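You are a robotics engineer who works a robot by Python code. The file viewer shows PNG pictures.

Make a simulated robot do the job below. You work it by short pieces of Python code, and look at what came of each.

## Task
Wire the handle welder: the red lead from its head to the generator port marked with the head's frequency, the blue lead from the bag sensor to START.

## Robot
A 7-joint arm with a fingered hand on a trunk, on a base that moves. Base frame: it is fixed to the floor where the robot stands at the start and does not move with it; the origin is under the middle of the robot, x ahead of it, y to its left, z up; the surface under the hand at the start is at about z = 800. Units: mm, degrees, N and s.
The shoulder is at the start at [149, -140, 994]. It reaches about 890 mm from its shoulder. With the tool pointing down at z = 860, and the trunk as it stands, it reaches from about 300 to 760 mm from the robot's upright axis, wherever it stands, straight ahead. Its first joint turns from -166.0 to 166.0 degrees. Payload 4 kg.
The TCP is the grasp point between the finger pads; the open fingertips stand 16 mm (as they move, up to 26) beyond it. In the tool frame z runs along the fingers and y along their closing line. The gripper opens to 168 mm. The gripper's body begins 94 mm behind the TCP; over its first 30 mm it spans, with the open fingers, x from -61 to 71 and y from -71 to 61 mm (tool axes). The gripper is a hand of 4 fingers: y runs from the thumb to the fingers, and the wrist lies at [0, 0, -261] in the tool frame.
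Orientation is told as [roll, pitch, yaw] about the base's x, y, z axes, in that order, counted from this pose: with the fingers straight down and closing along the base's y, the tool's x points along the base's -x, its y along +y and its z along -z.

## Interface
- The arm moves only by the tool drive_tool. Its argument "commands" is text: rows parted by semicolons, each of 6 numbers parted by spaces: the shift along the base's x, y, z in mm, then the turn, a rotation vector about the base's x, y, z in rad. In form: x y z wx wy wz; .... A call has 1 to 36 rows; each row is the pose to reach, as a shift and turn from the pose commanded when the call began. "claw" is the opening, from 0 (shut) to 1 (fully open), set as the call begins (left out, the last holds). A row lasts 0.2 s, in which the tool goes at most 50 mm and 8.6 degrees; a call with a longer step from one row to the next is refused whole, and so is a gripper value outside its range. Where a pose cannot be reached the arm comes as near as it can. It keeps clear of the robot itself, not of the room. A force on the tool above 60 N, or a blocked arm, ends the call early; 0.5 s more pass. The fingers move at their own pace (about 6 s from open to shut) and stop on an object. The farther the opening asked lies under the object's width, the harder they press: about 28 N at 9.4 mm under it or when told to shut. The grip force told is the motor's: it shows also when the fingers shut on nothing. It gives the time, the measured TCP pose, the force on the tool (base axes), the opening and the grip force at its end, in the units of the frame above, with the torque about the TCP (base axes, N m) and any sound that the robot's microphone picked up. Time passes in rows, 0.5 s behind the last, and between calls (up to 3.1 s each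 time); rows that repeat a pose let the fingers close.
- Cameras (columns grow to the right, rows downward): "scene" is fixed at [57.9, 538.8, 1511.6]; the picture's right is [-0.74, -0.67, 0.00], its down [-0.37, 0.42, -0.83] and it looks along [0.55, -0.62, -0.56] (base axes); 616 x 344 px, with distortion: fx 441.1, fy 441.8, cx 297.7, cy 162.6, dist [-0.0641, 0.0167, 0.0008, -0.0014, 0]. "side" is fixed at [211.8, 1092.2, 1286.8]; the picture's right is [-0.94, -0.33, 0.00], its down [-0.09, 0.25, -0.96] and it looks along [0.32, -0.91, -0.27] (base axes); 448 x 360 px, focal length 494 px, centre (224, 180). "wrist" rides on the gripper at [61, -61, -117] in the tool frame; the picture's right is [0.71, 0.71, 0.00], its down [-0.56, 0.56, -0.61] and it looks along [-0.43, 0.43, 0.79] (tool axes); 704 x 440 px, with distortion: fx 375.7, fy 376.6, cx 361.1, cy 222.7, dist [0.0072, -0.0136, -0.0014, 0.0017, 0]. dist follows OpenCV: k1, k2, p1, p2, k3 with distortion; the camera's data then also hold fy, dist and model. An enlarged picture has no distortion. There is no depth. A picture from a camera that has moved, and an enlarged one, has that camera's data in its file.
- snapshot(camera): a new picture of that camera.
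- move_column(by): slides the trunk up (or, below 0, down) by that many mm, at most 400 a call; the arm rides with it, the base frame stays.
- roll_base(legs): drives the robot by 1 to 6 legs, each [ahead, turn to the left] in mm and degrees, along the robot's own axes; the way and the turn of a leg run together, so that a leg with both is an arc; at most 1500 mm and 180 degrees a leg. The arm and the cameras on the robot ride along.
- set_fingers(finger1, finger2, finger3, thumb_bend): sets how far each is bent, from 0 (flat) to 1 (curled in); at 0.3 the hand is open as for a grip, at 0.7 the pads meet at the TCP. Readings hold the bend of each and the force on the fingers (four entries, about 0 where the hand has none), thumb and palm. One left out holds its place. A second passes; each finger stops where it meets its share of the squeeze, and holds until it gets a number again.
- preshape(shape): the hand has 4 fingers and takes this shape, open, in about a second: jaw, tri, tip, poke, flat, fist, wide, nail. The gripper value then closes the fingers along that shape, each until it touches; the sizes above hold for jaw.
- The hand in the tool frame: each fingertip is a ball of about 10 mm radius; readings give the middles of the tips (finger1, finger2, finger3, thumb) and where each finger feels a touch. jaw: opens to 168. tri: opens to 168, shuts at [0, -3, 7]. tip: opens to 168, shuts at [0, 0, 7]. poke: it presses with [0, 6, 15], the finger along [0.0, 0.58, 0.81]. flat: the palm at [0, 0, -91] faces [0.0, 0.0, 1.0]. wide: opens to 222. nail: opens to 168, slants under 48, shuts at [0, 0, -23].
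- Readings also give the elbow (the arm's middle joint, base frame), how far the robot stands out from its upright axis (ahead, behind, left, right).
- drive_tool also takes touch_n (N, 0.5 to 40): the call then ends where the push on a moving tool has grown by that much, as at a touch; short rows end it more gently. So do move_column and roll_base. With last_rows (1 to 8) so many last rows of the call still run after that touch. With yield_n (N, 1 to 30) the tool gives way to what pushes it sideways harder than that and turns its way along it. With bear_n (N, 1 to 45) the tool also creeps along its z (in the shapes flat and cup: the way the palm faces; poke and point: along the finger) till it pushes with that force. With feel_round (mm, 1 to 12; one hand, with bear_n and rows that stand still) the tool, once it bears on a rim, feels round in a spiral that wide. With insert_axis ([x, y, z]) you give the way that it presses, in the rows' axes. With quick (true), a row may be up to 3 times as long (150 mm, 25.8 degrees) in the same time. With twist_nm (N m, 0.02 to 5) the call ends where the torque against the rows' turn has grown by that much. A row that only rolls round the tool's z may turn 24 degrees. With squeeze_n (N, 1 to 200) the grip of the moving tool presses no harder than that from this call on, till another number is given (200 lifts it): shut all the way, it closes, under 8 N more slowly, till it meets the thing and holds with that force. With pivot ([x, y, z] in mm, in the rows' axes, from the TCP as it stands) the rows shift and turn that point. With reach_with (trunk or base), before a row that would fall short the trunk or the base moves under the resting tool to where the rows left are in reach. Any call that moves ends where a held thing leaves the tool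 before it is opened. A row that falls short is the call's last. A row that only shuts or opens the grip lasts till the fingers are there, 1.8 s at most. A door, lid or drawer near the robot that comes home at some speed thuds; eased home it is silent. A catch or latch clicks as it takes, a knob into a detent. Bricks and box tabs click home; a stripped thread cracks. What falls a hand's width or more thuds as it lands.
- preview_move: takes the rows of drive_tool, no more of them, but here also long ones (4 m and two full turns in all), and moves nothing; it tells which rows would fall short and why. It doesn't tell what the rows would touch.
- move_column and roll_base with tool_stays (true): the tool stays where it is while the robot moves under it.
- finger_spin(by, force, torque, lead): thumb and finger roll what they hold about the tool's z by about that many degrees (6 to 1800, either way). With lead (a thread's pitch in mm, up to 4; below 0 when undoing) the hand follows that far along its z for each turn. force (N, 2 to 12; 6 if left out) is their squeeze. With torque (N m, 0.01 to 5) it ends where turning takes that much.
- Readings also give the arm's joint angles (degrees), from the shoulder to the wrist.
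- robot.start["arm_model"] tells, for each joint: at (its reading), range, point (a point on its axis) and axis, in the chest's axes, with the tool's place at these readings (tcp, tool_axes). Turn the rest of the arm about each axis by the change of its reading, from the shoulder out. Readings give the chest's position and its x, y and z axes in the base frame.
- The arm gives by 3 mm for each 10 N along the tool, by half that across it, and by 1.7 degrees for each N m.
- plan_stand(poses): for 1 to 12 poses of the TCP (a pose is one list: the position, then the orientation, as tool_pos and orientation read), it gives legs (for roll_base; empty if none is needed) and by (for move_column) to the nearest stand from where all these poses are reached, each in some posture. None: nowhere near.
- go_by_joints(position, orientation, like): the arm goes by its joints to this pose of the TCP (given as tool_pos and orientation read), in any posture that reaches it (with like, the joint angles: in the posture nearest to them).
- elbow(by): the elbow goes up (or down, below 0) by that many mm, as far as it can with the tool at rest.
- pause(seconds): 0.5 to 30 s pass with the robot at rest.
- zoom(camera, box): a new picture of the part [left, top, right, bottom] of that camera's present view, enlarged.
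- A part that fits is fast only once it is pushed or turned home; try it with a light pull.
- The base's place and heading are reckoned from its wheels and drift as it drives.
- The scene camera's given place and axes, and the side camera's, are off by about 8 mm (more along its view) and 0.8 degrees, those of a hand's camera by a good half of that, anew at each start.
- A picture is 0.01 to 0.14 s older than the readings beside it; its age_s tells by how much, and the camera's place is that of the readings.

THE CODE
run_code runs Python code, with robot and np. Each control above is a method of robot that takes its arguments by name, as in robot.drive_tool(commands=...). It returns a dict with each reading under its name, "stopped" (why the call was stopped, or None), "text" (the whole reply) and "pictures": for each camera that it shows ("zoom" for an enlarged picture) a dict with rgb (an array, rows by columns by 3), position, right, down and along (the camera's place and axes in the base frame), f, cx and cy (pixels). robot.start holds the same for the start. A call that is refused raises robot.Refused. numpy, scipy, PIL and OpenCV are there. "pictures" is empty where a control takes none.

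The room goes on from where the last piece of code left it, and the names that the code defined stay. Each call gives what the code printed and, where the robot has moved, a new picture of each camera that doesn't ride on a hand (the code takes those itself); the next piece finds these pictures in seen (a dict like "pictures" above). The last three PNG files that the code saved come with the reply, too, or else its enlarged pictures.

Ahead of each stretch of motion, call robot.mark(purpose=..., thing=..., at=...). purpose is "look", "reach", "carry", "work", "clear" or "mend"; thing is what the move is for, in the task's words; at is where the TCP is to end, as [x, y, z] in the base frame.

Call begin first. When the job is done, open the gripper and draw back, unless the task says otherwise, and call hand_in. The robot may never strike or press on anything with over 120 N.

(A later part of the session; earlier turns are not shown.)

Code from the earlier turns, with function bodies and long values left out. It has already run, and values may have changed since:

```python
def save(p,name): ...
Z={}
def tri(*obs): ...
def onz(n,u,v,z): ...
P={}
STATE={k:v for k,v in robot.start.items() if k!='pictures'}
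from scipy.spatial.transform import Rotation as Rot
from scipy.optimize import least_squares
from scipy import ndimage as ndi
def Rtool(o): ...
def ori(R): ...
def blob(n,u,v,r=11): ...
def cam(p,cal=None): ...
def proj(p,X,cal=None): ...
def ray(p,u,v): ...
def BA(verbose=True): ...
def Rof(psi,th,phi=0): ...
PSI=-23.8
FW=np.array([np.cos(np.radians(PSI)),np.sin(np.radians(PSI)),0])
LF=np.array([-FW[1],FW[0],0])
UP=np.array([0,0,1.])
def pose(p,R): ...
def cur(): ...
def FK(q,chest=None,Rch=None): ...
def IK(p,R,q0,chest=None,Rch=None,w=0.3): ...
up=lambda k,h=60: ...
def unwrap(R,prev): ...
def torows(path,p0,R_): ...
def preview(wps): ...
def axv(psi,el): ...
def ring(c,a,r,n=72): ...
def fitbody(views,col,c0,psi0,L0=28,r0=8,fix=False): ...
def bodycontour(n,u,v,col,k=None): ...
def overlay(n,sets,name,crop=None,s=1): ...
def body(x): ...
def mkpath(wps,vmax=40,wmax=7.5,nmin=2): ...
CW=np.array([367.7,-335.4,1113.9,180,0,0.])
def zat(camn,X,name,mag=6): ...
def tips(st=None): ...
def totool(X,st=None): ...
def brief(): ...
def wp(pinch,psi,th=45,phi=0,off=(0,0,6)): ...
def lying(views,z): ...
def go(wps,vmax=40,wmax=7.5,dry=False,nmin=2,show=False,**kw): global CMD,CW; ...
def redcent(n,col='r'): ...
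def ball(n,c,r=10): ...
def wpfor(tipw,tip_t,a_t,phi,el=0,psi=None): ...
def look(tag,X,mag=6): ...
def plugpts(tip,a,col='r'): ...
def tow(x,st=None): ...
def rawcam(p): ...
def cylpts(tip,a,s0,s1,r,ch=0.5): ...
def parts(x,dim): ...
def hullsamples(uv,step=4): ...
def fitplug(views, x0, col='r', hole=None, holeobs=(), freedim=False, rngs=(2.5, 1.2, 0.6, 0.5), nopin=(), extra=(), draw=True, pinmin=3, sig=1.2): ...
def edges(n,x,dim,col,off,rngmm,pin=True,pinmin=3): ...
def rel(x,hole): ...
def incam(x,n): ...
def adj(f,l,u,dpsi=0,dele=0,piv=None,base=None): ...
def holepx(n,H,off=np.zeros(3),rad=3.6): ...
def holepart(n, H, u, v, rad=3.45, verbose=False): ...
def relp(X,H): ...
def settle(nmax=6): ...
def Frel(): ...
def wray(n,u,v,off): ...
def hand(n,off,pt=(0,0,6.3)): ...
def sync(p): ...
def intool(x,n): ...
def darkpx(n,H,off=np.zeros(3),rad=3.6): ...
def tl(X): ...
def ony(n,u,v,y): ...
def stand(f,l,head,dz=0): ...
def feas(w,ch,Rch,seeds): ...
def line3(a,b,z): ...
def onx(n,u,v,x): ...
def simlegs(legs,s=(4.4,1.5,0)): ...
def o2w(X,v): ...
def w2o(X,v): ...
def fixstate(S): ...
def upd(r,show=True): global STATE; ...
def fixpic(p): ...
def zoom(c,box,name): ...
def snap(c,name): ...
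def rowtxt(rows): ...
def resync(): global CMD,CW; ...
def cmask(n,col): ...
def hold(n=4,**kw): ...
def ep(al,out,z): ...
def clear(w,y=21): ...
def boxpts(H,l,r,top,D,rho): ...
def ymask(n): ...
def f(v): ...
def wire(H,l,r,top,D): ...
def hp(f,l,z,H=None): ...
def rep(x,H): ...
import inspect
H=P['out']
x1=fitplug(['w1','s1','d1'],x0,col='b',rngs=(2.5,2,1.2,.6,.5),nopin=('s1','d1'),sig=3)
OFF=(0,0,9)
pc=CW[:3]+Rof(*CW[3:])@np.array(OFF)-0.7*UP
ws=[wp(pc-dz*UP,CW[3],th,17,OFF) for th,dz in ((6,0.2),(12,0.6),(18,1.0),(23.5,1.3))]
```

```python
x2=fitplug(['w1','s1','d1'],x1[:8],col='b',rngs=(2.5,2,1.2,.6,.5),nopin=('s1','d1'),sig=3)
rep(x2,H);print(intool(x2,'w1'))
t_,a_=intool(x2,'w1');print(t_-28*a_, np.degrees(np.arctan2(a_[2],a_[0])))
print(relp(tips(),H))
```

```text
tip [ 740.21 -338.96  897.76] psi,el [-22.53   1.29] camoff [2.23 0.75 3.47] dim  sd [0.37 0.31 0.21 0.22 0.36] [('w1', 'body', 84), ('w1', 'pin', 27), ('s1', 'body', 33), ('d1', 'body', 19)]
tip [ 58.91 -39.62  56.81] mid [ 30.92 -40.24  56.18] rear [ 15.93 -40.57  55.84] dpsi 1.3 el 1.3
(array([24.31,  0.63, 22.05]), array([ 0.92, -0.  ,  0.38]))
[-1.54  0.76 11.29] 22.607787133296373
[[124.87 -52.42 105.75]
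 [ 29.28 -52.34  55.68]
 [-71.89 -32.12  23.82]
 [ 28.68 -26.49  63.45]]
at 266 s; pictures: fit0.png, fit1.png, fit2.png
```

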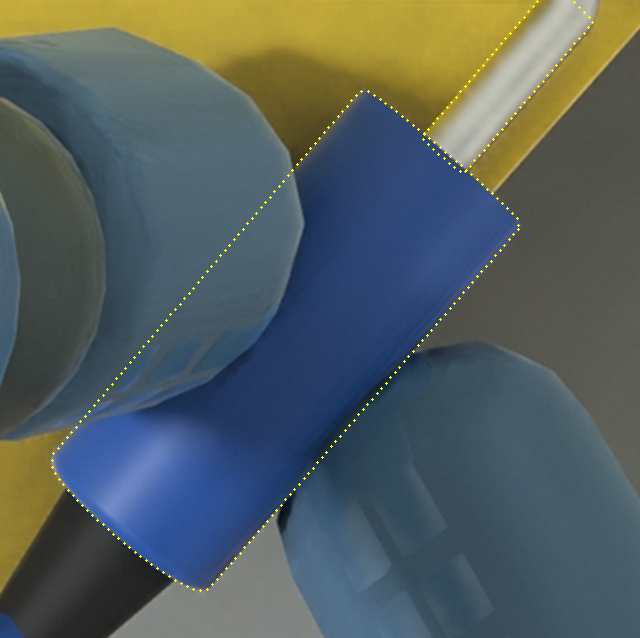

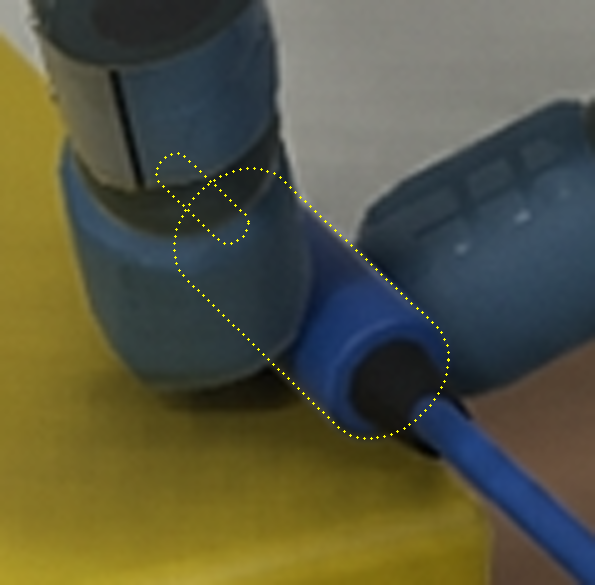

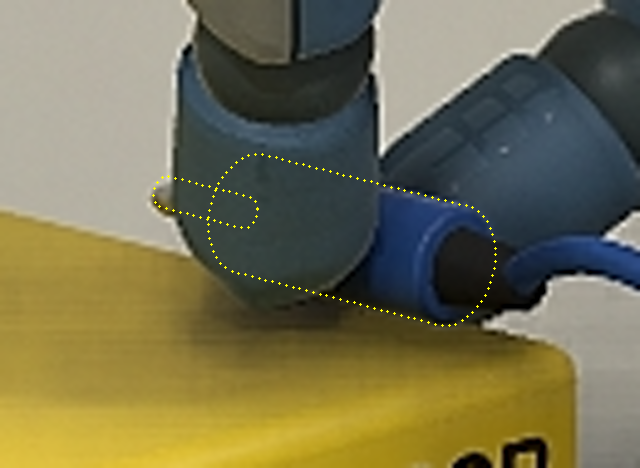

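```python
w=adj(0,0,2.5)
robot.mark(purpose='carry',thing='blue lead plug',at=[float(v) for v in hp(-52,0,850)])
r=go([w],nmin=2)
upd(robot.set_fingers(finger1=0,finger3=0),False);brief();Frel()
zat('wrist',hp(31,-41,897),'w2',4)
```

```text
t 266.6 pos [708.8, -327.3, 905.9] ori [-18.9, 22.6, 150.19] F [1.4, 1.2, 4.2] None T [0.04, -0.03, 0.0] 
  bend [0.2, 0.68, 0.19, 0.69] ff [0.0, 3.6, 0.0, 0.1, 6.2, 0.1] tips [[107.4, 0.1, 0.4], [-0.2, 13.9, 6.2], [-106.7, 0.7, -0.2], [0.7, -12.2, 6.8]] q [-18.0, -8.4, 25.2, 105.7, -4.3, 20.1, 122.0] stop None
  > opening: 7.8
  > grasp_force: 4.0
  > touch: [-, [-1.1, 7.0, 7.5], -, [-0.6, -6.0, 8.8]]
t 267.5 pos [710.3, -329.9, 906.1] ori [-18.8, 22.5, 150.09] F [-0.5, 0.3, 3.6] [0.74, 0.59, 4.2] T [0.05, -0.04, 0.01] 
  bend [0.15, 0.68, 0.15, 0.68] ff [0.1, 3.2, 0.1, 0.0, 4.1, 0.1] tips [[113.1, 0.2, -4.7], [-0.2, 13.1, 5.8], [-112.2, -0.2, -3.2], [0.0, -14.6, 6.9]] q [-18.0, -8.4, 25.1, 105.7, -4.3, 20.3, 122.0] stop None
  > opening: 98.9
  > grasp_force: 3.4
  > touch: [-, [-1.4, 6.3, 8.7], -, [-0.6, -7.0, 10.0]]
F fwd,left,up [0.44 0.84 4.2 ]
at 268 s; pictures: scene, side, w2.png
```

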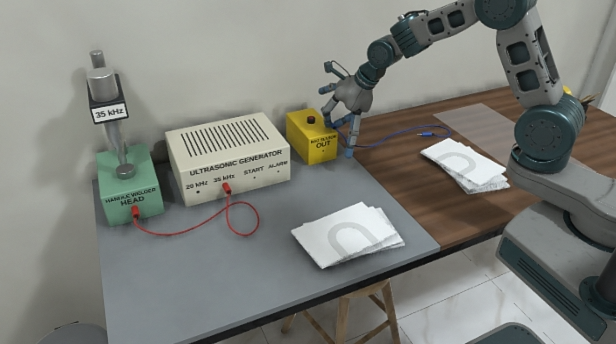

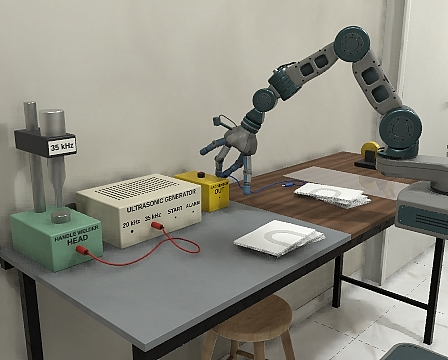

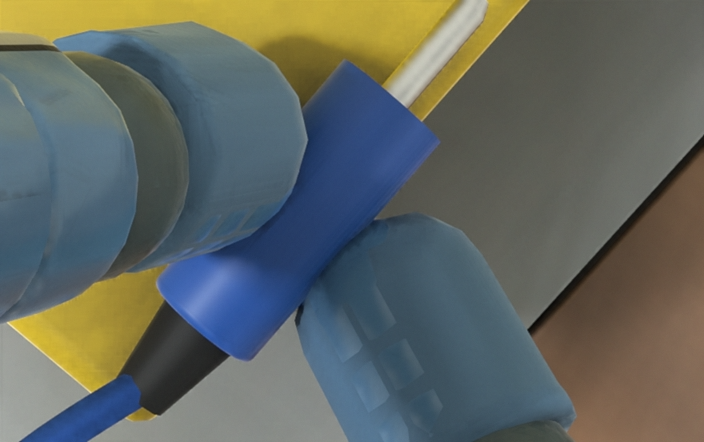

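```python
print(CW)
r=go([adj(0,0,5),adj(-4,2,10)],nmin=5)
print(STATE['finger forces'])
zat('wrist',hp(28,-40,905),'w2',4)
```

```text
[ 709.35 -328.49  904.42  -22.8    23.5    17.  ]
t 268.8 pos [707.1, -326.1, 914.4] ori [-18.8, 22.5, 149.99] F [-0.4, 0.0, 0.3] None T [0.01, -0.03, 0.01] 
  bend [0.09, 0.68, 0.12, 0.69] ff [0.1, 2.7, 0.1, 0.0, 2.5, 0.0] tips [[118.6, -0.2, -8.8], [-0.2, 13.1, 5.8], [-115.2, -0.6, -4.1], [0.0, -12.9, 7.3]] q [-18.3, -8.5, 23.7, 105.9, -4.1, 21.6, 122.4] stop None
  > opening: 105.9
  > grasp_force: 1.8
  > touch: [-, [-2.0, 5.6, 8.9], -, [-1.0, -6.4, 8.6]]
[0.1, 2.7, 0.1, 0.0, 2.5, 0.0]
at 269 s; pictures: scene, side, w2.png
```

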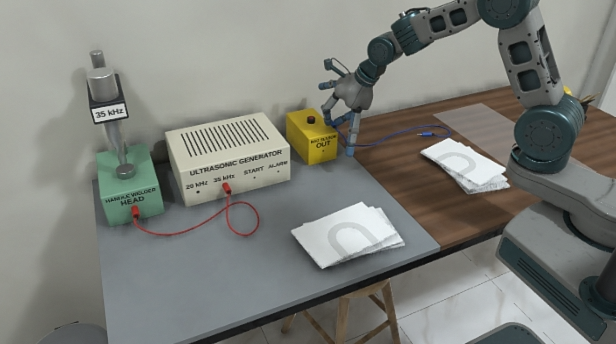

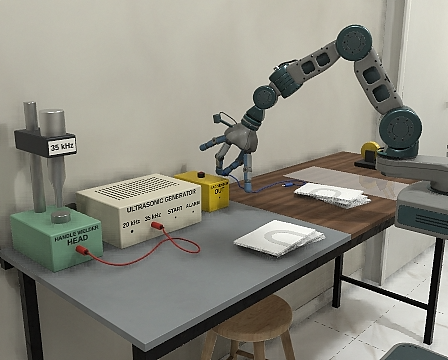

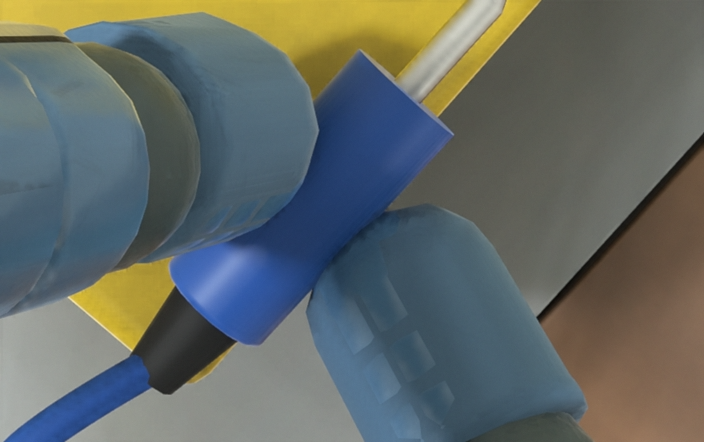

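```python
zat('scene',hp(10,-41,890),'s2',6);zat('side',hp(10,-41,890),'d2',6)
x0=x2[:8].copy();x0[:3]+=-3*FW+1*LF+9.5*UP;x0[4]=4
x3=fitplug(['w2','s2','d2'],x0,col='b',rngs=(2.5,2,1.2,.6,.5),nopin=('s2','d2'),sig=3)
rep(x3,H)
t_,a_=intool(x3,'w2');print(t_,t_-28*a_, np.degrees(np.arctan2(a_[2],a_[0])))
```

```text
tip [ 738.05 -335.88  907.66] psi,el [-22.85   6.38] camoff [2.54 1.89 6.09] dim  sd [0.34 0.29 0.21 0.27 0.42] [('w2', 'body', 80), ('w2', 'pin', 27), ('s2', 'body', 36), ('d2', 'body', 18)]
tip [ 55.69 -37.67  66.72] mid [ 27.87 -38.13  63.61] rear [ 12.96 -38.38  61.94] dpsi 0.9 el 6.4
[23.63  1.47 23.33] [-3.07  2.26 14.96] 17.395217210941627
at 269 s; pictures: fit0.png, fit1.png, fit2.png
```

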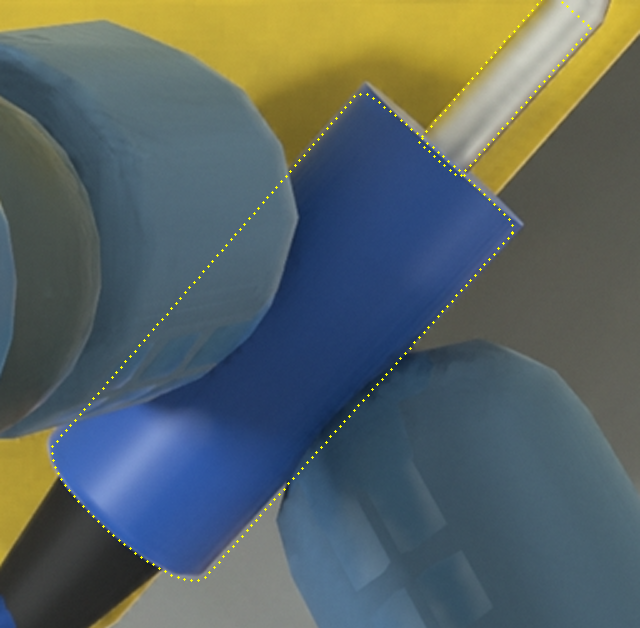

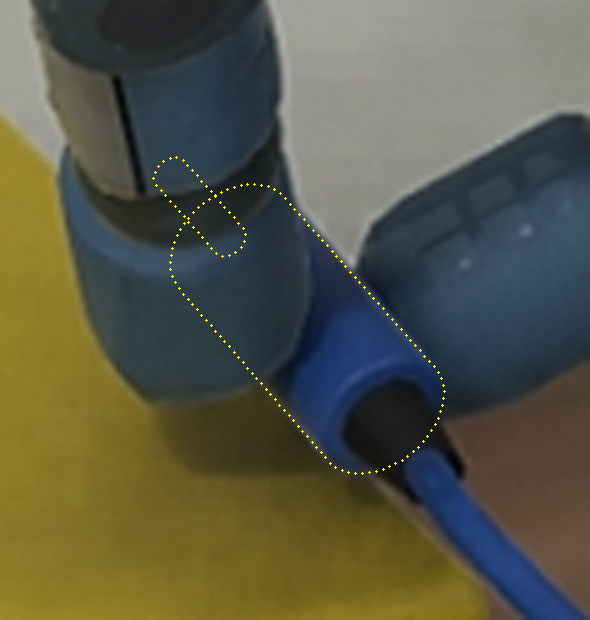

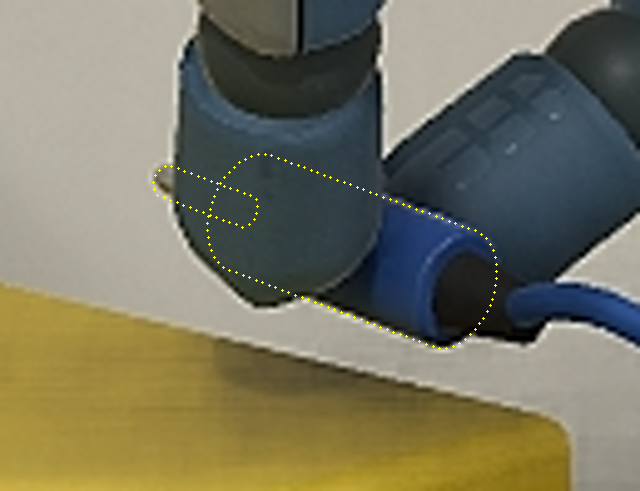

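```python
pc2=pc+1*LF-2*FW
w=wp(pc2-0.8*UP,CW[3],24,17,OFF)
robot.mark(purpose='mend',thing='blue lead plug',at=[float(v) for v in w[:3]])
r=go([wp(pc2+3*UP,CW[3],24,17,OFF),w],nmin=6)
hold(4,claw=0,squeeze_n=8);Frel()
zat('wrist',hp(33,-41,897),'w1',3.5)
```

```text
t 270.5 pos [708.3, -326.4, 906.3] ori [-18.7, 23.2, 149.59] F [0.7, 0.0, 5.9] None T [0.01, 0.0, 0.0] 
  bend [0.07, 0.69, 0.11, 0.68] ff [0.0, 3.3, 0.0, 0.0, 6.0, 0.0] tips [[121.4, -0.5, -10.5], [-0.2, 13.1, 5.8], [-115.6, -0.6, -6.1], [-0.2, -13.8, 6.9]] q [-18.5, -8.5, 24.8, 106.7, -3.4, 19.2, 122.4] stop None
  > opening: 108.1
  > grasp_force: 5.3
  > touch: [-, [-1.1, 6.0, 8.7], -, [-1.3, -6.2, 8.8]]
t 271.9 pos [708.5, -326.2, 906.1] ori [-18.7, 23.2, 149.59] F [1.0, 0.7, 5.1] [0.58, 0.49, 5.54] T [0.07, -0.02, -0.02] 
  bend [0.24, 0.69, 0.23, 0.68] ff [0.0, 7.7, 0.1, 0.0, 10.3, 0.0] tips [[102.3, 0.5, 3.2], [-0.2, 13.1, 5.8], [-103.4, 0.5, 3.5], [0.6, -13.1, 7.5]] q [-18.5, -8.5, 24.8, 106.7, -3.4, 19.2, 122.4] stop None
  > opening: 8.6
  > grasp_force: 8.1
  > touch: [-, [-1.2, 6.7, 8.6], -, [-0.3, -5.9, 9.1]]
F fwd,left,up [0.33 0.68 5.54]
at 272 s; pictures: scene, side, w1.png
```

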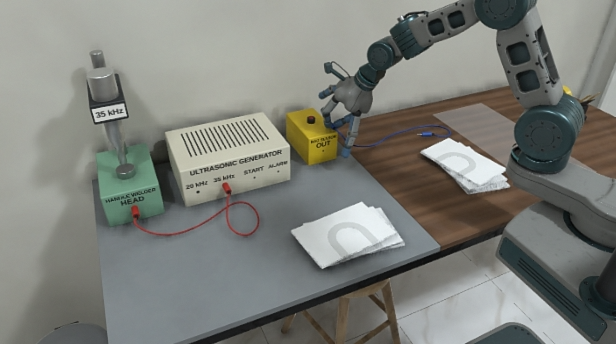

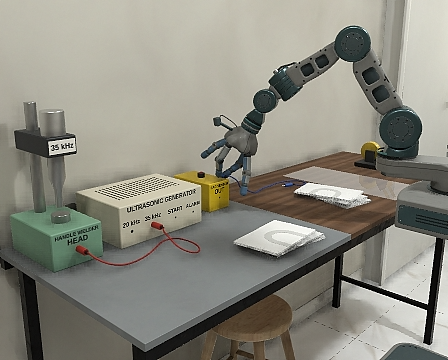

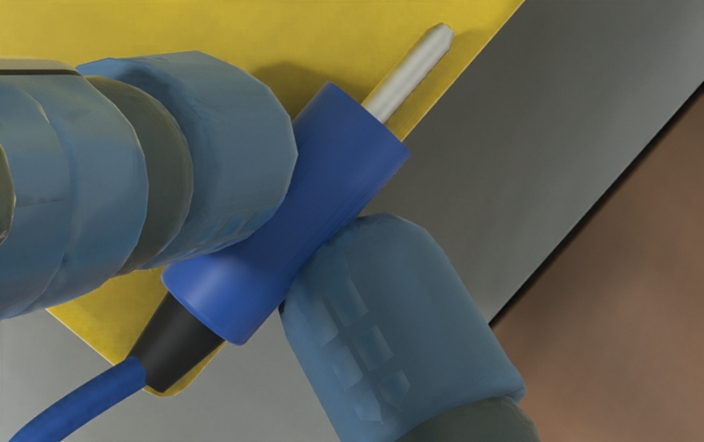

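```python
OFFP=(-1,0,10.5)
ws=[adj(-1,0,8),adj(-12,5,18),wp(hp(-22,-14,908),PSI,24,17,OFFP),wp(hp(-46,-3,895),PSI,24,17,OFFP),wp(hp(-50,0,876),PSI,24,17,OFFP)]
robot.mark(purpose='carry',thing='blue lead plug',at=[float(v) for v in wp(hp(-48,0,841),PSI,24,17,OFFP)[:3]])
r=go(ws,vmax=14,nmin=10)
snap('wrist','w0')
zat('wrist',hp(-46,0,876),'w2',3.5)
```

```text
t 274.3 pos [652.4, -260.0, 884.6] ori [-18.6, 23.0, 148.89] F [0.3, -0.3, -0.2] None T [0.03, 0.04, -0.03] 
  bend [0.18, 0.68, 0.18, 0.68] ff [0.1, 3.0, 0.0, 0.0, 2.8, 0.1] tips [[109.2, -0.1, -1.0], [-0.2, 14.4, 6.0], [-109.7, 0.1, -1.2], [0.6, -13.1, 7.5]] q [-23.1, -15.5, 19.4, 119.9, 2.9, 11.5, 131.6] stop None
  > opening: 8.6
  > grasp_force: 3.4
  > touch: [-, [-0.8, 5.7, 8.0], -, [-0.9, -5.9, 9.1]]
at 274 s; pictures: scene, side, w0.png, w2.png
```

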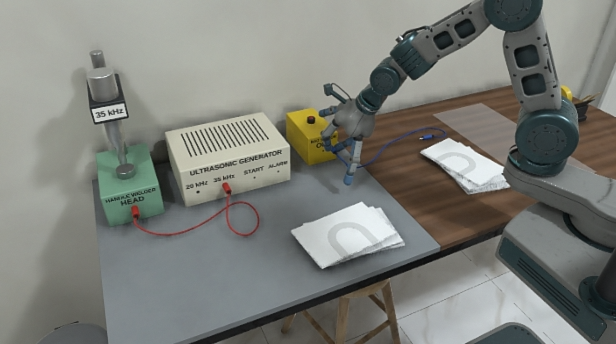

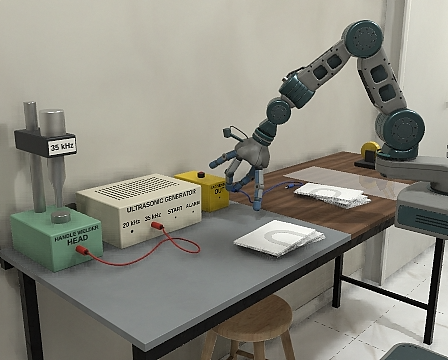

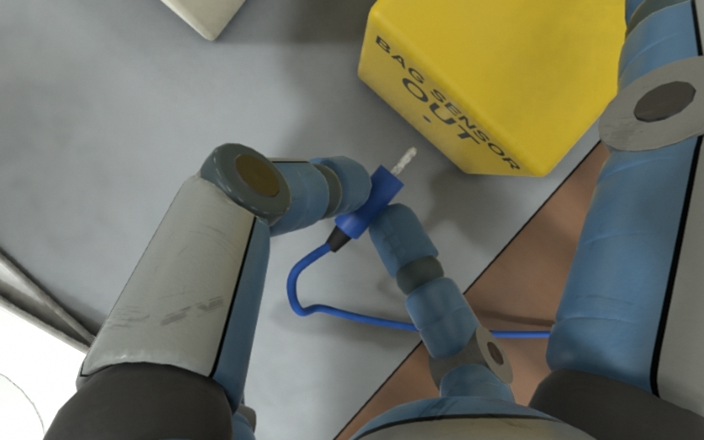

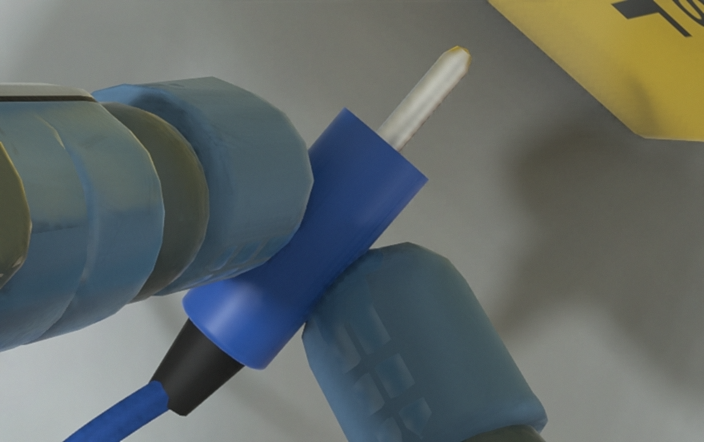

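```python
upd(robot.set_fingers(finger1=0,finger3=0),False);brief()
zat('wrist',hp(-40,0,872),'w2',3.2);zat('scene',hp(-40,0,865),'s2',6);zat('side',hp(-40,0,865),'d2',6)
x0=x2[:8].copy();x0[:3]=hp(-22,0,877);x0[4]=2
x3=fitplug(['w2','s2','d2'],x0,col='b',rngs=(3,2.5,2,1.2,.6,.5),nopin=('s2','d2'),sig=2)
rep(x3,H)
t_,a_=intool(x3,'w2');print(t_,t_-28*a_, np.degrees(np.arctan2(a_[2],a_[0])));print(relp(tips(),H))
```

```text
t 275.2 pos [652.5, -260.0, 885.1] ori [-18.7, 23.0, 148.89] F [-0.5, 0.3, 0.2] [0.18, -0.12, -0.32] T [0.01, 0.04, 0.0] 
  bend [0.12, 0.68, 0.1, 0.68] ff [0.1, 3.0, 0.1, 0.0, 2.9, 0.0] tips [[114.1, -0.3, -4.4], [-0.2, 14.4, 6.0], [-117.5, -0.2, -8.7], [0.6, -13.1, 7.5]] q [-23.1, -15.5, 19.3, 119.9, 2.9, 11.6, 131.5] stop None
  > opening: 101.2
  > grasp_force: 2.6
  > touch: [-, [-1.0, 6.4, 7.8], -, [-1.2, -6.2, 8.7]]
tip [ 683.71 -270.69  877.81] psi,el [-22.82   3.18] camoff [3.14 0.5  4.53] dim  sd [0.2  0.19 0.18 0.18 0.27] [('w2', 'body', 80), ('w2', 'pin', 28), ('s2', 'body', 41), ('d2', 'body', 28)]
tip [-20.34   0.04  36.86] mid [-48.29  -0.43  35.31] rear [-63.26  -0.69  34.48] dpsi 1.0 el 3.2
[24.1   0.63 22.96] [-1.96  1.5  12.75] 21.400068327190475
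[[  49.17  -17.04   92.66]
 [ -50.89  -14.88   34.6 ]
 [-164.04    8.83    5.89]
 [ -49.65   11.71   41.72]]
at 275 s; pictures: scene, side, fit0.png, fit1.png, fit2.png
```

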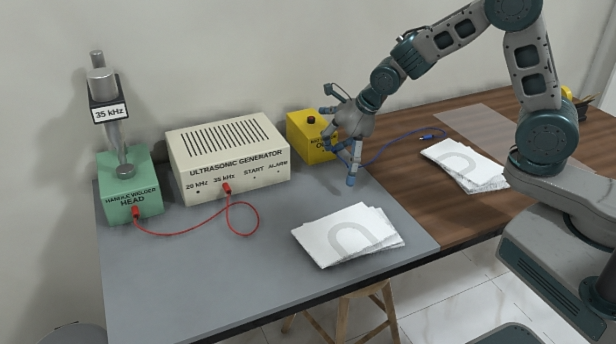

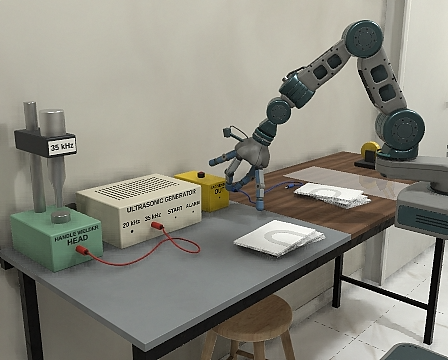

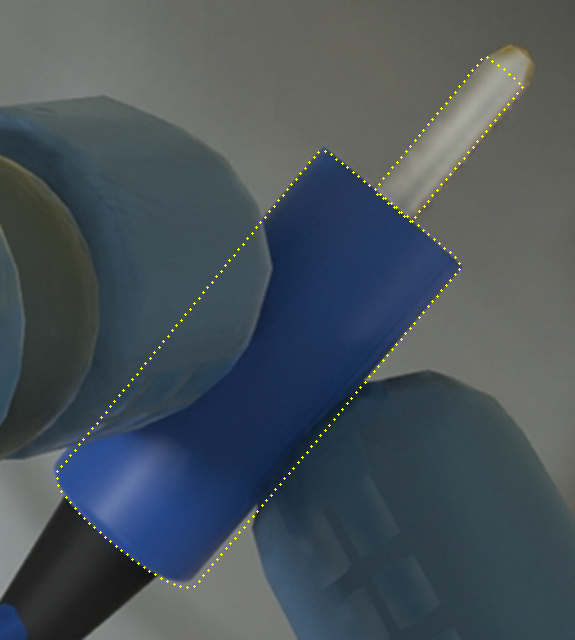

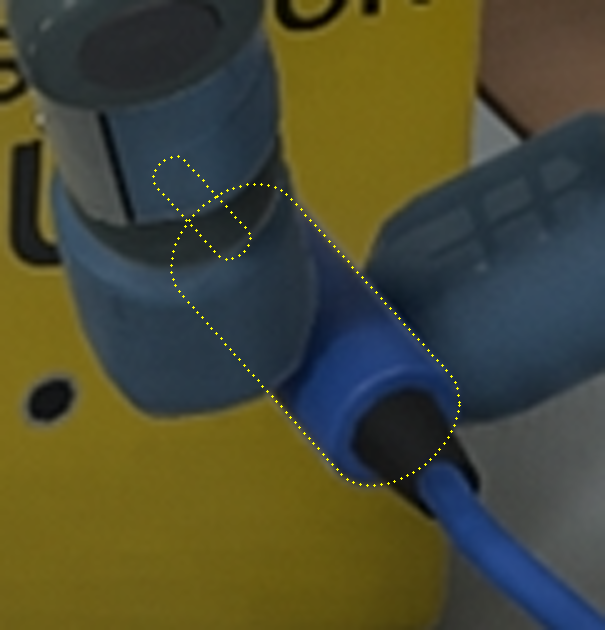

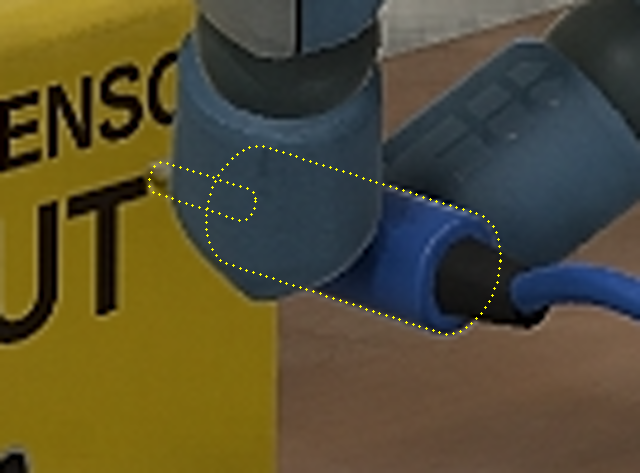

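```python
w=adj(6,0,-26,dpsi=-1,dele=-2.2,piv=x3[:3])
r=go([w],vmax=14,nmin=6)
print(relp(tips(),H),CW)
```

```text
t 276.7 pos [658.5, -263.0, 861.2] ori [-18.7, 21.1, 147.89] F [0.3, 0.4, -0.3] None T [0.03, 0.06, -0.01] 
  bend [0.12, 0.68, 0.09, 0.68] ff [0.0, 3.0, 0.1, 0.0, 2.8, 0.0] tips [[114.1, -0.3, -4.4], [-0.2, 14.4, 6.0], [-120.2, -0.1, -8.5], [0.6, -13.1, 7.5]] q [-22.6, -14.4, 24.3, 117.5, 1.3, 10.4, 132.1] stop None
  > opening: 101.8
  > grasp_force: 2.5
  > touch: [-, [-1.0, 6.0, 7.8], -, [-1.7, -6.0, 9.4]]
[[  57.14  -19.37   65.31]
 [ -44.72  -15.19   10.57]
 [-160.73   10.93  -15.48]
 [ -42.78   11.34   17.76]] [ 658.27 -262.09  860.82  -25.47   21.7    16.97]
at 277 s; pictures: scene, side
```

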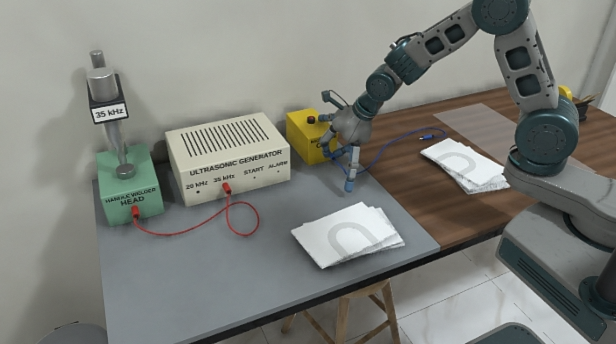

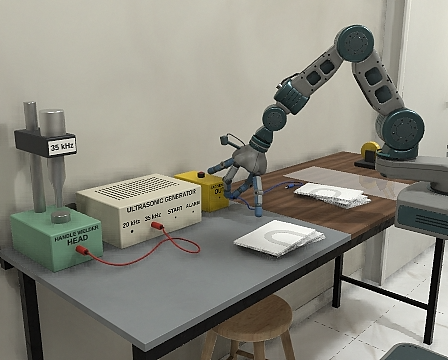

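```python
upd(robot.set_fingers(finger1=0,finger3=0),False);brief();print(relp(tips(),H))
```

```text
t 277.6 pos [658.5, -263.0, 861.1] ori [-18.7, 21.1, 147.89] F [0.2, -0.1, -0.9] [-0.08, -0.14, -0.02] T [-0.01, 0.01, 0.0] 
  bend [0.09, 0.68, 0.0, 0.68] ff [0.1, 3.0, 0.0, 0.0, 2.8, 0.1] tips [[117.7, 0.8, -8.4], [-0.2, 14.4, 6.0], [-126.1, 0.2, -15.4], [0.6, -13.1, 7.5]] q [-22.6, -14.4, 24.3, 117.5, 1.3, 10.4, 132.1] stop None
  > opening: 105.2
  > grasp_force: 2.9
  > touch: [-, [-0.6, 6.3, 7.8], -, [-1.4, -5.7, 9.3]]
[[  58.91  -21.98   69.71]
 [ -44.72  -15.19   10.47]
 [-168.83    9.6   -11.69]
 [ -42.78   11.34   17.66]]
at 278 s; pictures: scene, side
```

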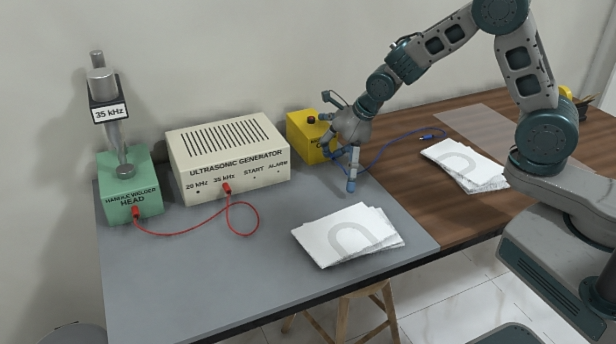

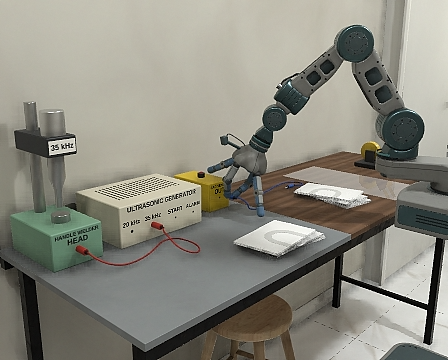

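```python
upd(robot.set_fingers(finger1=0),False);brief();print(relp(tips(),H))
zat('wrist',hp(-26,0,848),'w3',3);zat('scene',hp(-30,0,860),'s3',6);zat('side',hp(-10,0,865),'d3',6)
```

```text
t 278.5 pos [658.5, -263.0, 861.1] ori [-18.7, 21.1, 147.89] F [0.1, 0.6, -0.4] [-0.42, -0.1, -0.45] T [0.01, 0.02, -0.04] 
  bend [0.06, 0.68, 0.0, 0.68] ff [0.0, 2.9, 0.0, 0.0, 2.8, 0.0] tips [[122.9, -0.3, -10.4], [-0.2, 14.4, 6.0], [-130.2, 0.1, -17.8], [0.6, -13.1, 7.5]] q [-22.6, -14.4, 24.3, 117.5, 1.3, 10.4, 132.1] stop None
  > opening: 109.0
  > grasp_force: 3.1
  > touch: [-, [-0.8, 6.3, 7.6], -, [-1.3, -5.8, 9.5]]
[[  62.97  -22.16   73.68]
 [ -44.72  -15.19   10.47]
 [-173.53    9.6   -11.02]
 [ -42.78   11.34   17.66]]
at 279 s; pictures: scene, side, w3.png, s3.png, d3.png
```

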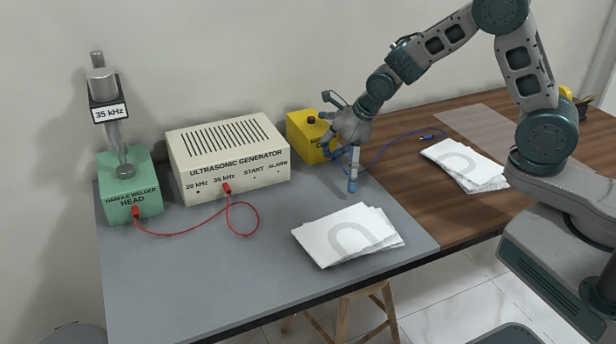

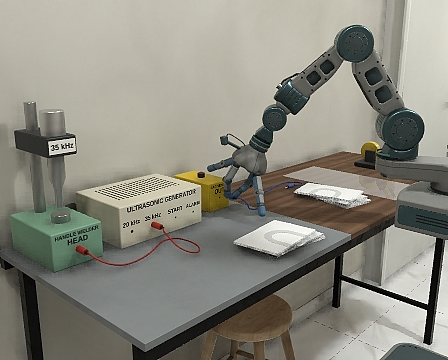

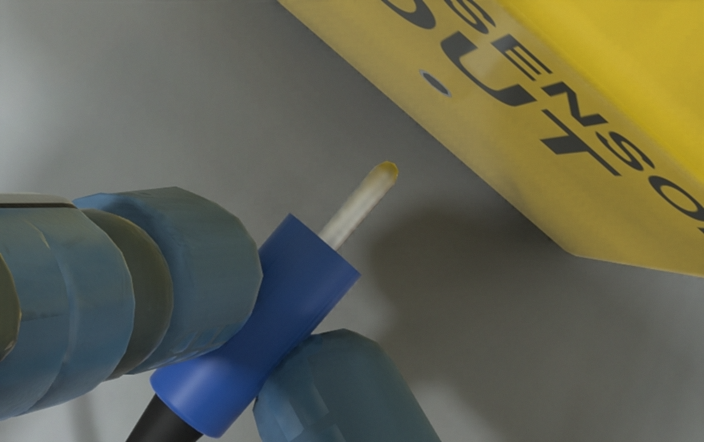

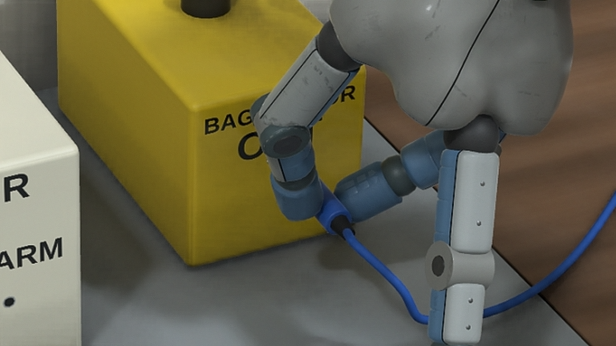

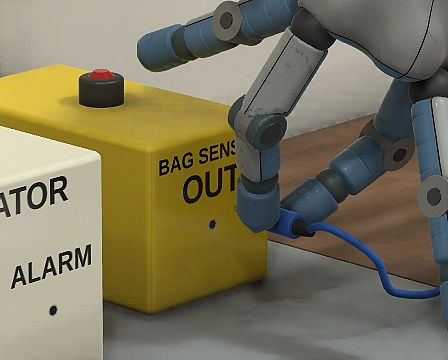

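```python
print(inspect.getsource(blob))
hw=blob('w3',435,83,22);hd=blob('d3',212,224,8);print(hw,hd,proj('w3',H),proj('d3',H))
hs=blob('s2',*darkpx('s2',H),9);print(hs,proj('s2',H))
x0=x3[:8].copy();x0[:3]=hp(-14.3,0,852);x0[3:5]=PSI,1
x4=fitplug(['w3','s3','d3'],x0,col='b',hole=H,holeobs=[('w3',*hw[:2])],rngs=(0,2.5,2,1.2,.6,.5),nopin=('s3','d3'),sig=3)
rep(x4,H)
t_,a_=intool(x4,'w3');print(t_,t_-28*a_, np.degrees(np.arctan2(a_[2],a_[0])))
```

```text
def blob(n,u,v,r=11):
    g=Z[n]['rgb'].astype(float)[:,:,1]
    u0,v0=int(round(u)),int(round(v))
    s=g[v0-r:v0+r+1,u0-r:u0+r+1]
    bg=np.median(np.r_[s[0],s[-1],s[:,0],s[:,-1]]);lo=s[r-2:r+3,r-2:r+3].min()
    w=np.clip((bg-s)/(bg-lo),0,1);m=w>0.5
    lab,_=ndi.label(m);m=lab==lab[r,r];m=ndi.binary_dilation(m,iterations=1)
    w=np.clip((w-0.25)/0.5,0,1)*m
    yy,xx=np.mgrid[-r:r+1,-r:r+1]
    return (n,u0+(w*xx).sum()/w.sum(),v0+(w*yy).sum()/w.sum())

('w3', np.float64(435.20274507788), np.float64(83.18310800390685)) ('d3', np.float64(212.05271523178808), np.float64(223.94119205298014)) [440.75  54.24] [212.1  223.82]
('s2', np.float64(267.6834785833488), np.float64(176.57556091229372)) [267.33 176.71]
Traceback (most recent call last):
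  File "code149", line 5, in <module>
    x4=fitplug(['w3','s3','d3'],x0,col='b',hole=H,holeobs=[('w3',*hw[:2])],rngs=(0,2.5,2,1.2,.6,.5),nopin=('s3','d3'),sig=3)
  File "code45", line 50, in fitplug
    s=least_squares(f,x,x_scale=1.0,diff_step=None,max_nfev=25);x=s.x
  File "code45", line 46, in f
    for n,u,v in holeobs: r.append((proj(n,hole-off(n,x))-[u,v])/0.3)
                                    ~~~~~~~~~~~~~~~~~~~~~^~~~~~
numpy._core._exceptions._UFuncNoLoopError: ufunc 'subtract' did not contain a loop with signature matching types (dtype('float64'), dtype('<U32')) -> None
at 279 s; pictures: none, as the robot has not moved
```

```python
x4=fitplug(['w3','s3','d3'],x0,col='b',hole=H,holeobs=[hw],extra=[('w3',388,170,0),('w3',326,244,12.9)],rngs=(0,2.5,2,1.2,.6,.5),nopin=('s3','d3'),sig=3)
rep(x4,H)
t_,a_=intool(x4,'w3');print(t_,t_-28*a_, np.degrees(np.arctan2(a_[2],a_[0])))
```

```text
tip [ 688.36 -274.08  852.76] psi,el [-24.54   1.5 ] camoff [3.24 1.26 4.72] dim  sd [0.11 0.08 0.15 0.17 0.27] [('w3', 'body', 78), ('w3', 'pin', 28), ('s3', 'body', 40), ('d3', 'body', 28)]
tip [-14.71  -1.18  11.81] mid [-42.7   -0.82  11.08] rear [-57.69  -0.62  10.69] dpsi -0.7 el 1.5
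[24.18  0.79 22.85] [-2.01  1.34 12.94] 20.716564432944104
at 279 s; pictures: fit0.png, fit1.png, fit2.png
```

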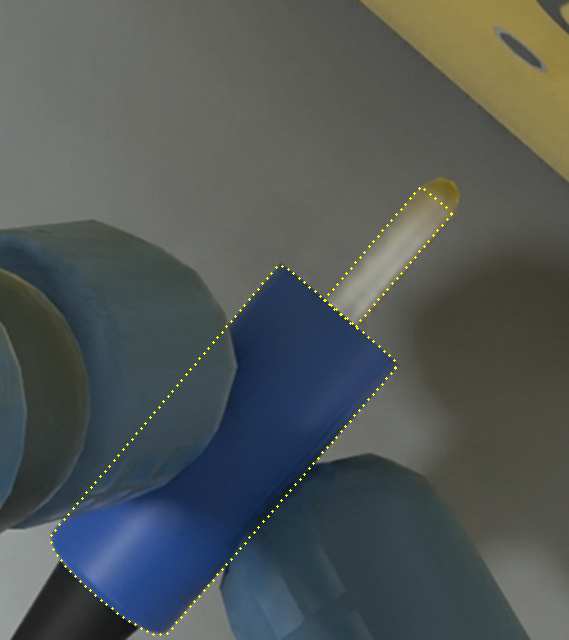

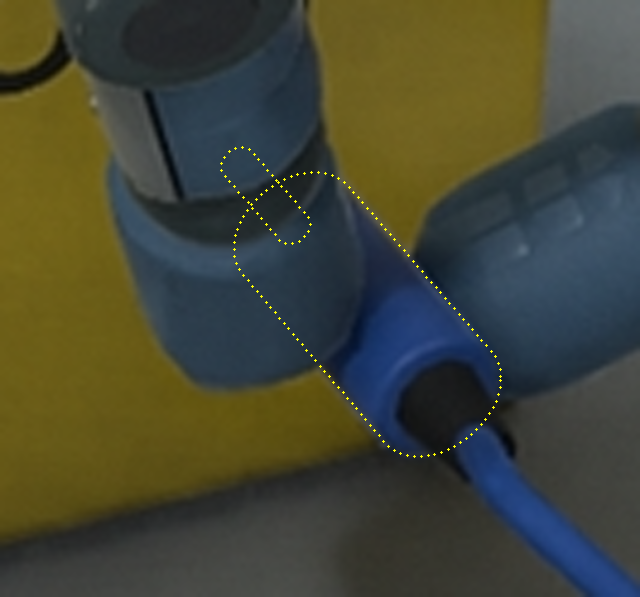

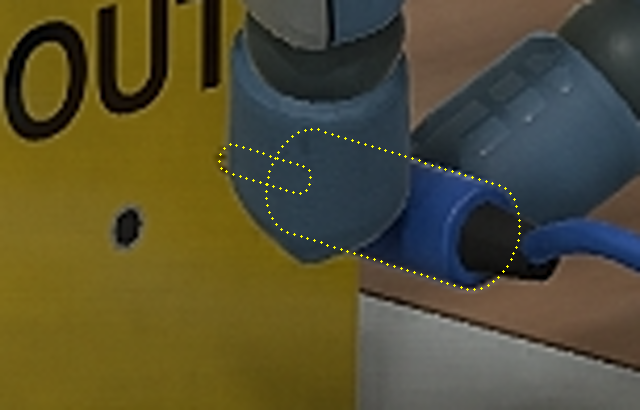

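```python
def adj(f,l,u,dpsi=0,dele=0,piv=None,base=None,dphi=0):
    b=CW if base is None else base
    p=b[:3].copy();R=Rof(*b[3:]);piv=p if piv is None else np.array(piv)
    D=Rot.from_rotvec(np.radians(dpsi*UP-dele*LF+dphi*FW)).as_matrix()
    p=piv+D@(p-piv)+f*FW+l*LF+u*UP;R=D@R
    s=least_squares(lambda x:Rot.from_matrix(Rof(*x)@R.T).as_rotvec(),b[3:])
    return np.r_[p,s.x]
upd(robot.set_fingers(finger1=0),False)
w=adj(10.2,1.2,-11.8,dpsi=0.7,dele=-0.7,dphi=4,piv=x4[:3])
r=go([w],vmax=6,nmin=5)
print(relp(tips(),H),CW)
zat('wrist',hp(-22,0,843),'w4',3.3);zat('scene',hp(-30,0,860),'s4',6);zat('side',hp(-10,0,865),'d4',6)
```

```text
t 280.8 pos [668.0, -267.2, 849.1] ori [-22.6, 19.5, 146.99] F [-0.3, 0.2, -0.7] None T [0.0, -0.01, 0.0] 
  bend [0.01, 0.68, 0.0, 0.68] ff [0.1, 3.0, 0.1, 0.1, 2.9, 0.0] tips [[124.5, 0.2, -13.9], [-0.2, 14.4, 6.0], [-130.7, -1.1, -20.7], [0.6, -13.1, 7.5]] q [-20.2, -13.5, 27.5, 116.5, -3.7, 6.8, 131.2] stop None
  > opening: 112.4
  > grasp_force: 3.1
  > touch: [-, [-1.0, 5.8, 7.9], -, [-1.9, -6.2, 9.3]]
[[  74.64  -26.66   61.74]
 [ -34.42  -14.51   -2.35]
 [-165.28   10.81  -17.06]
 [ -32.54   11.49    6.57]] [ 667.81 -266.04  849.3   -25.05   20.85   20.95]
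at 281 s; pictures: scene, side, w4.png, s4.png, d4.png
```

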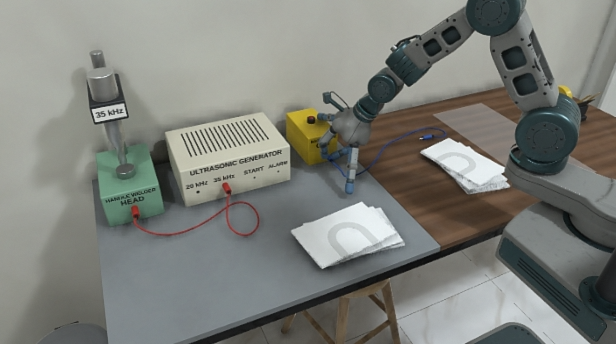

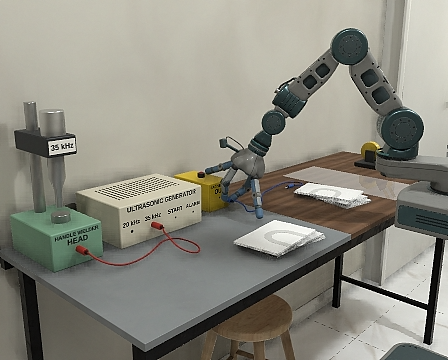

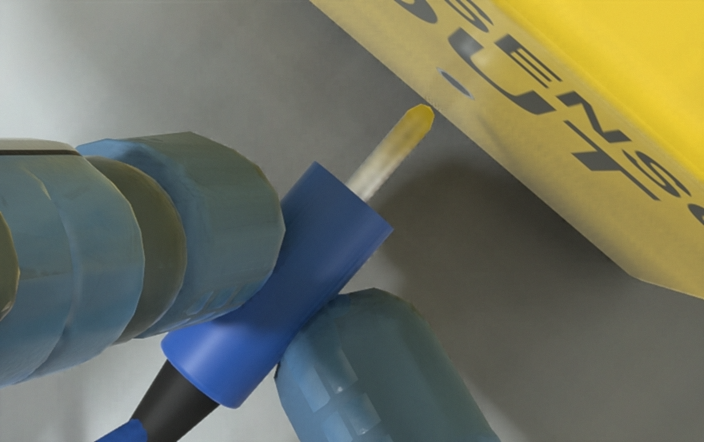

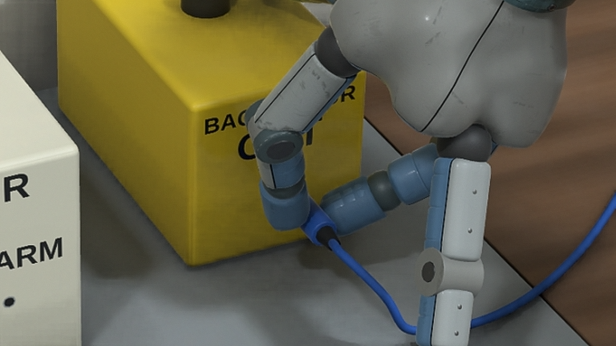

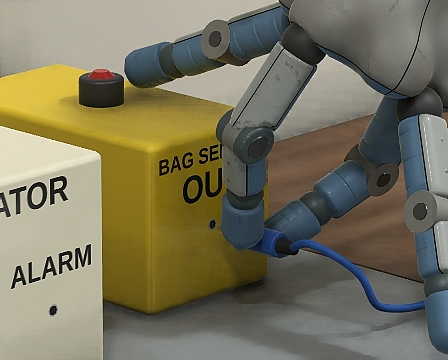

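```python
def holec(n,u,v,r=28):
    # centre of the port (grey ring and dark bore) on the yellow face
    s=Z[n]['rgb'][v-r:v+r+1,u-r:u+r+1].astype(float);q=s[...,0]-s[...,2]
    m=q<(np.median(q)+q[r-1:r+2,r-1:r+2].mean())/2;lab,_=ndi.label(m);yy,xx=np.nonzero(lab==lab[r,r])
    return (n,u-r+xx.mean(),v-r+yy.mean()),len(xx)
hw,k=holec('w4',456,84);print(hw,k,blob('w4',456,84,24))
x0=x4[:8].copy();x0[:3]=hp(-4.5,0,841);x0[3:5]=PSI,0.8
x5=fitplug(['w4','s4','d4'],x0,col='b',hole=H,holeobs=[hw],extra=[('w4',422,114,0),('w4',354,196,12.9)],rngs=(0,2,1.2,.6,.5),nopin=('s4','d4'),sig=3)
rep(x5,H)
t_,a_=intool(x5,'w4');print(t_,t_-28*a_, np.degrees(np.arctan2(a_[2],a_[0])))
```

```text
('w4', np.float64(454.88212927756655), np.float64(82.9809885931559)) 263 ('w4', np.float64(454.7490442995278), np.float64(82.9736901281763))
tip [ 697.82 -276.37  840.5 ] psi,el [-24.49   0.27] camoff [2.27 2.99 5.22] dim  sd [0.11 0.09 0.13 0.12 0.24] [('w4', 'body', 56), ('w4', 'pin', 27), ('s4', 'body', 39), ('d4', 'body', 30)]
tip [-5.14  0.54 -0.45] mid [-33.13   0.88  -0.58] rear [-48.13   1.06  -0.65] dpsi -0.7 el 0.3
[23.98  1.05 23.17] [-2.17  1.44 13.16] 20.9488790115535
at 281 s; pictures: fit0.png, fit1.png, fit2.png
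```

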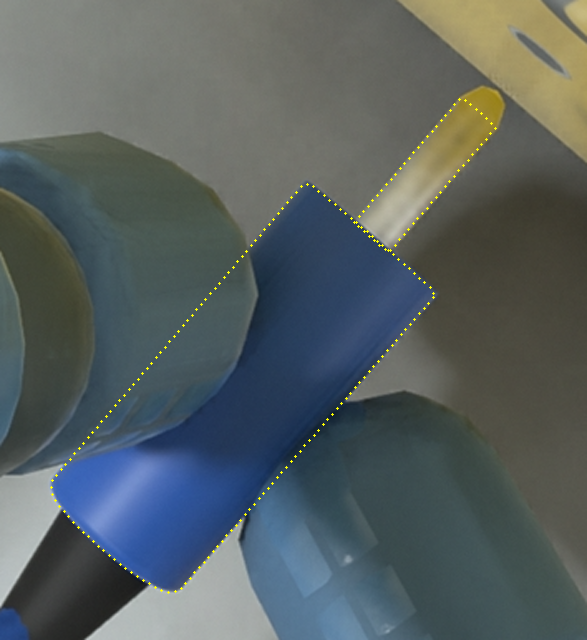

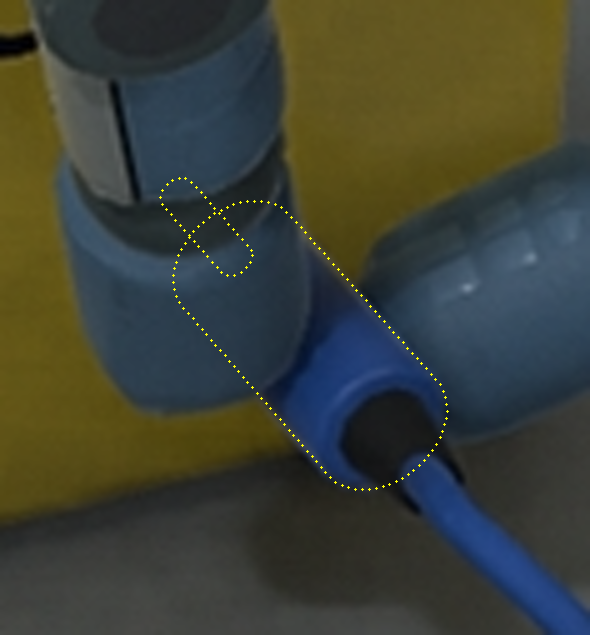

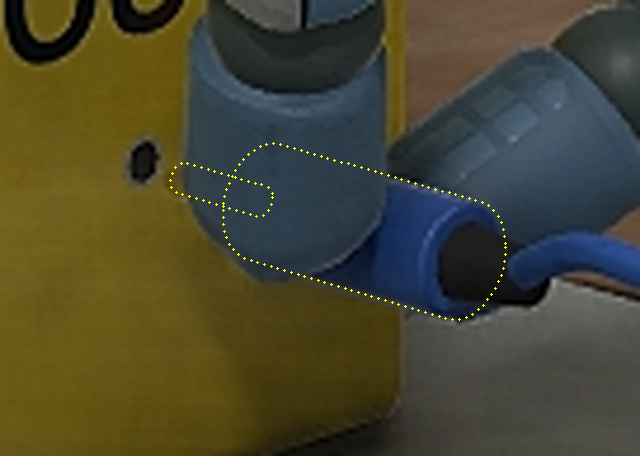

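```python
w=adj(8,-0.5,0.6)
robot.mark(purpose='work',thing='blue lead plug',at=[float(v) for v in w[:3]])
r=go([adj(2.5,-0.5,0.6),w],vmax=2,nmin=5,touch_n=3)
upd(robot.pause(seconds=0.5),False);Frel()
zat('wrist',hp(-15,0,843),'w5',3.3);zat('scene',hp(-30,0,860),'s5',6);zat('side',hp(-10,0,865),'d5',6)
```

```text
t 282.2 pos [673.7, -269.8, 851.0] ori [-22.5, 19.5, 146.89] F [-0.8, -0.4, -0.2] None T [-0.01, -0.01, -0.01] 
  bend [0.01, 0.68, 0.0, 0.68] ff [0.0, 3.0, 0.0, 0.1, 2.9, 0.0] tips [[124.5, 0.2, -13.9], [-0.2, 14.4, 6.0], [-130.7, -1.1, -20.7], [0.6, -13.1, 7.5]] q [-19.9, -13.2, 28.2, 114.8, -4.0, 7.9, 130.7] stop None
  > opening: 112.4
  > grasp_force: 3.1
  > touch: [-, [-1.3, 5.8, 8.7], -, [-0.4, -5.6, 8.7]]
F fwd,left,up [-1.   -0.55 -0.15]
at 283 s; pictures: scene, side, w5.png, s5.png, d5.png
```

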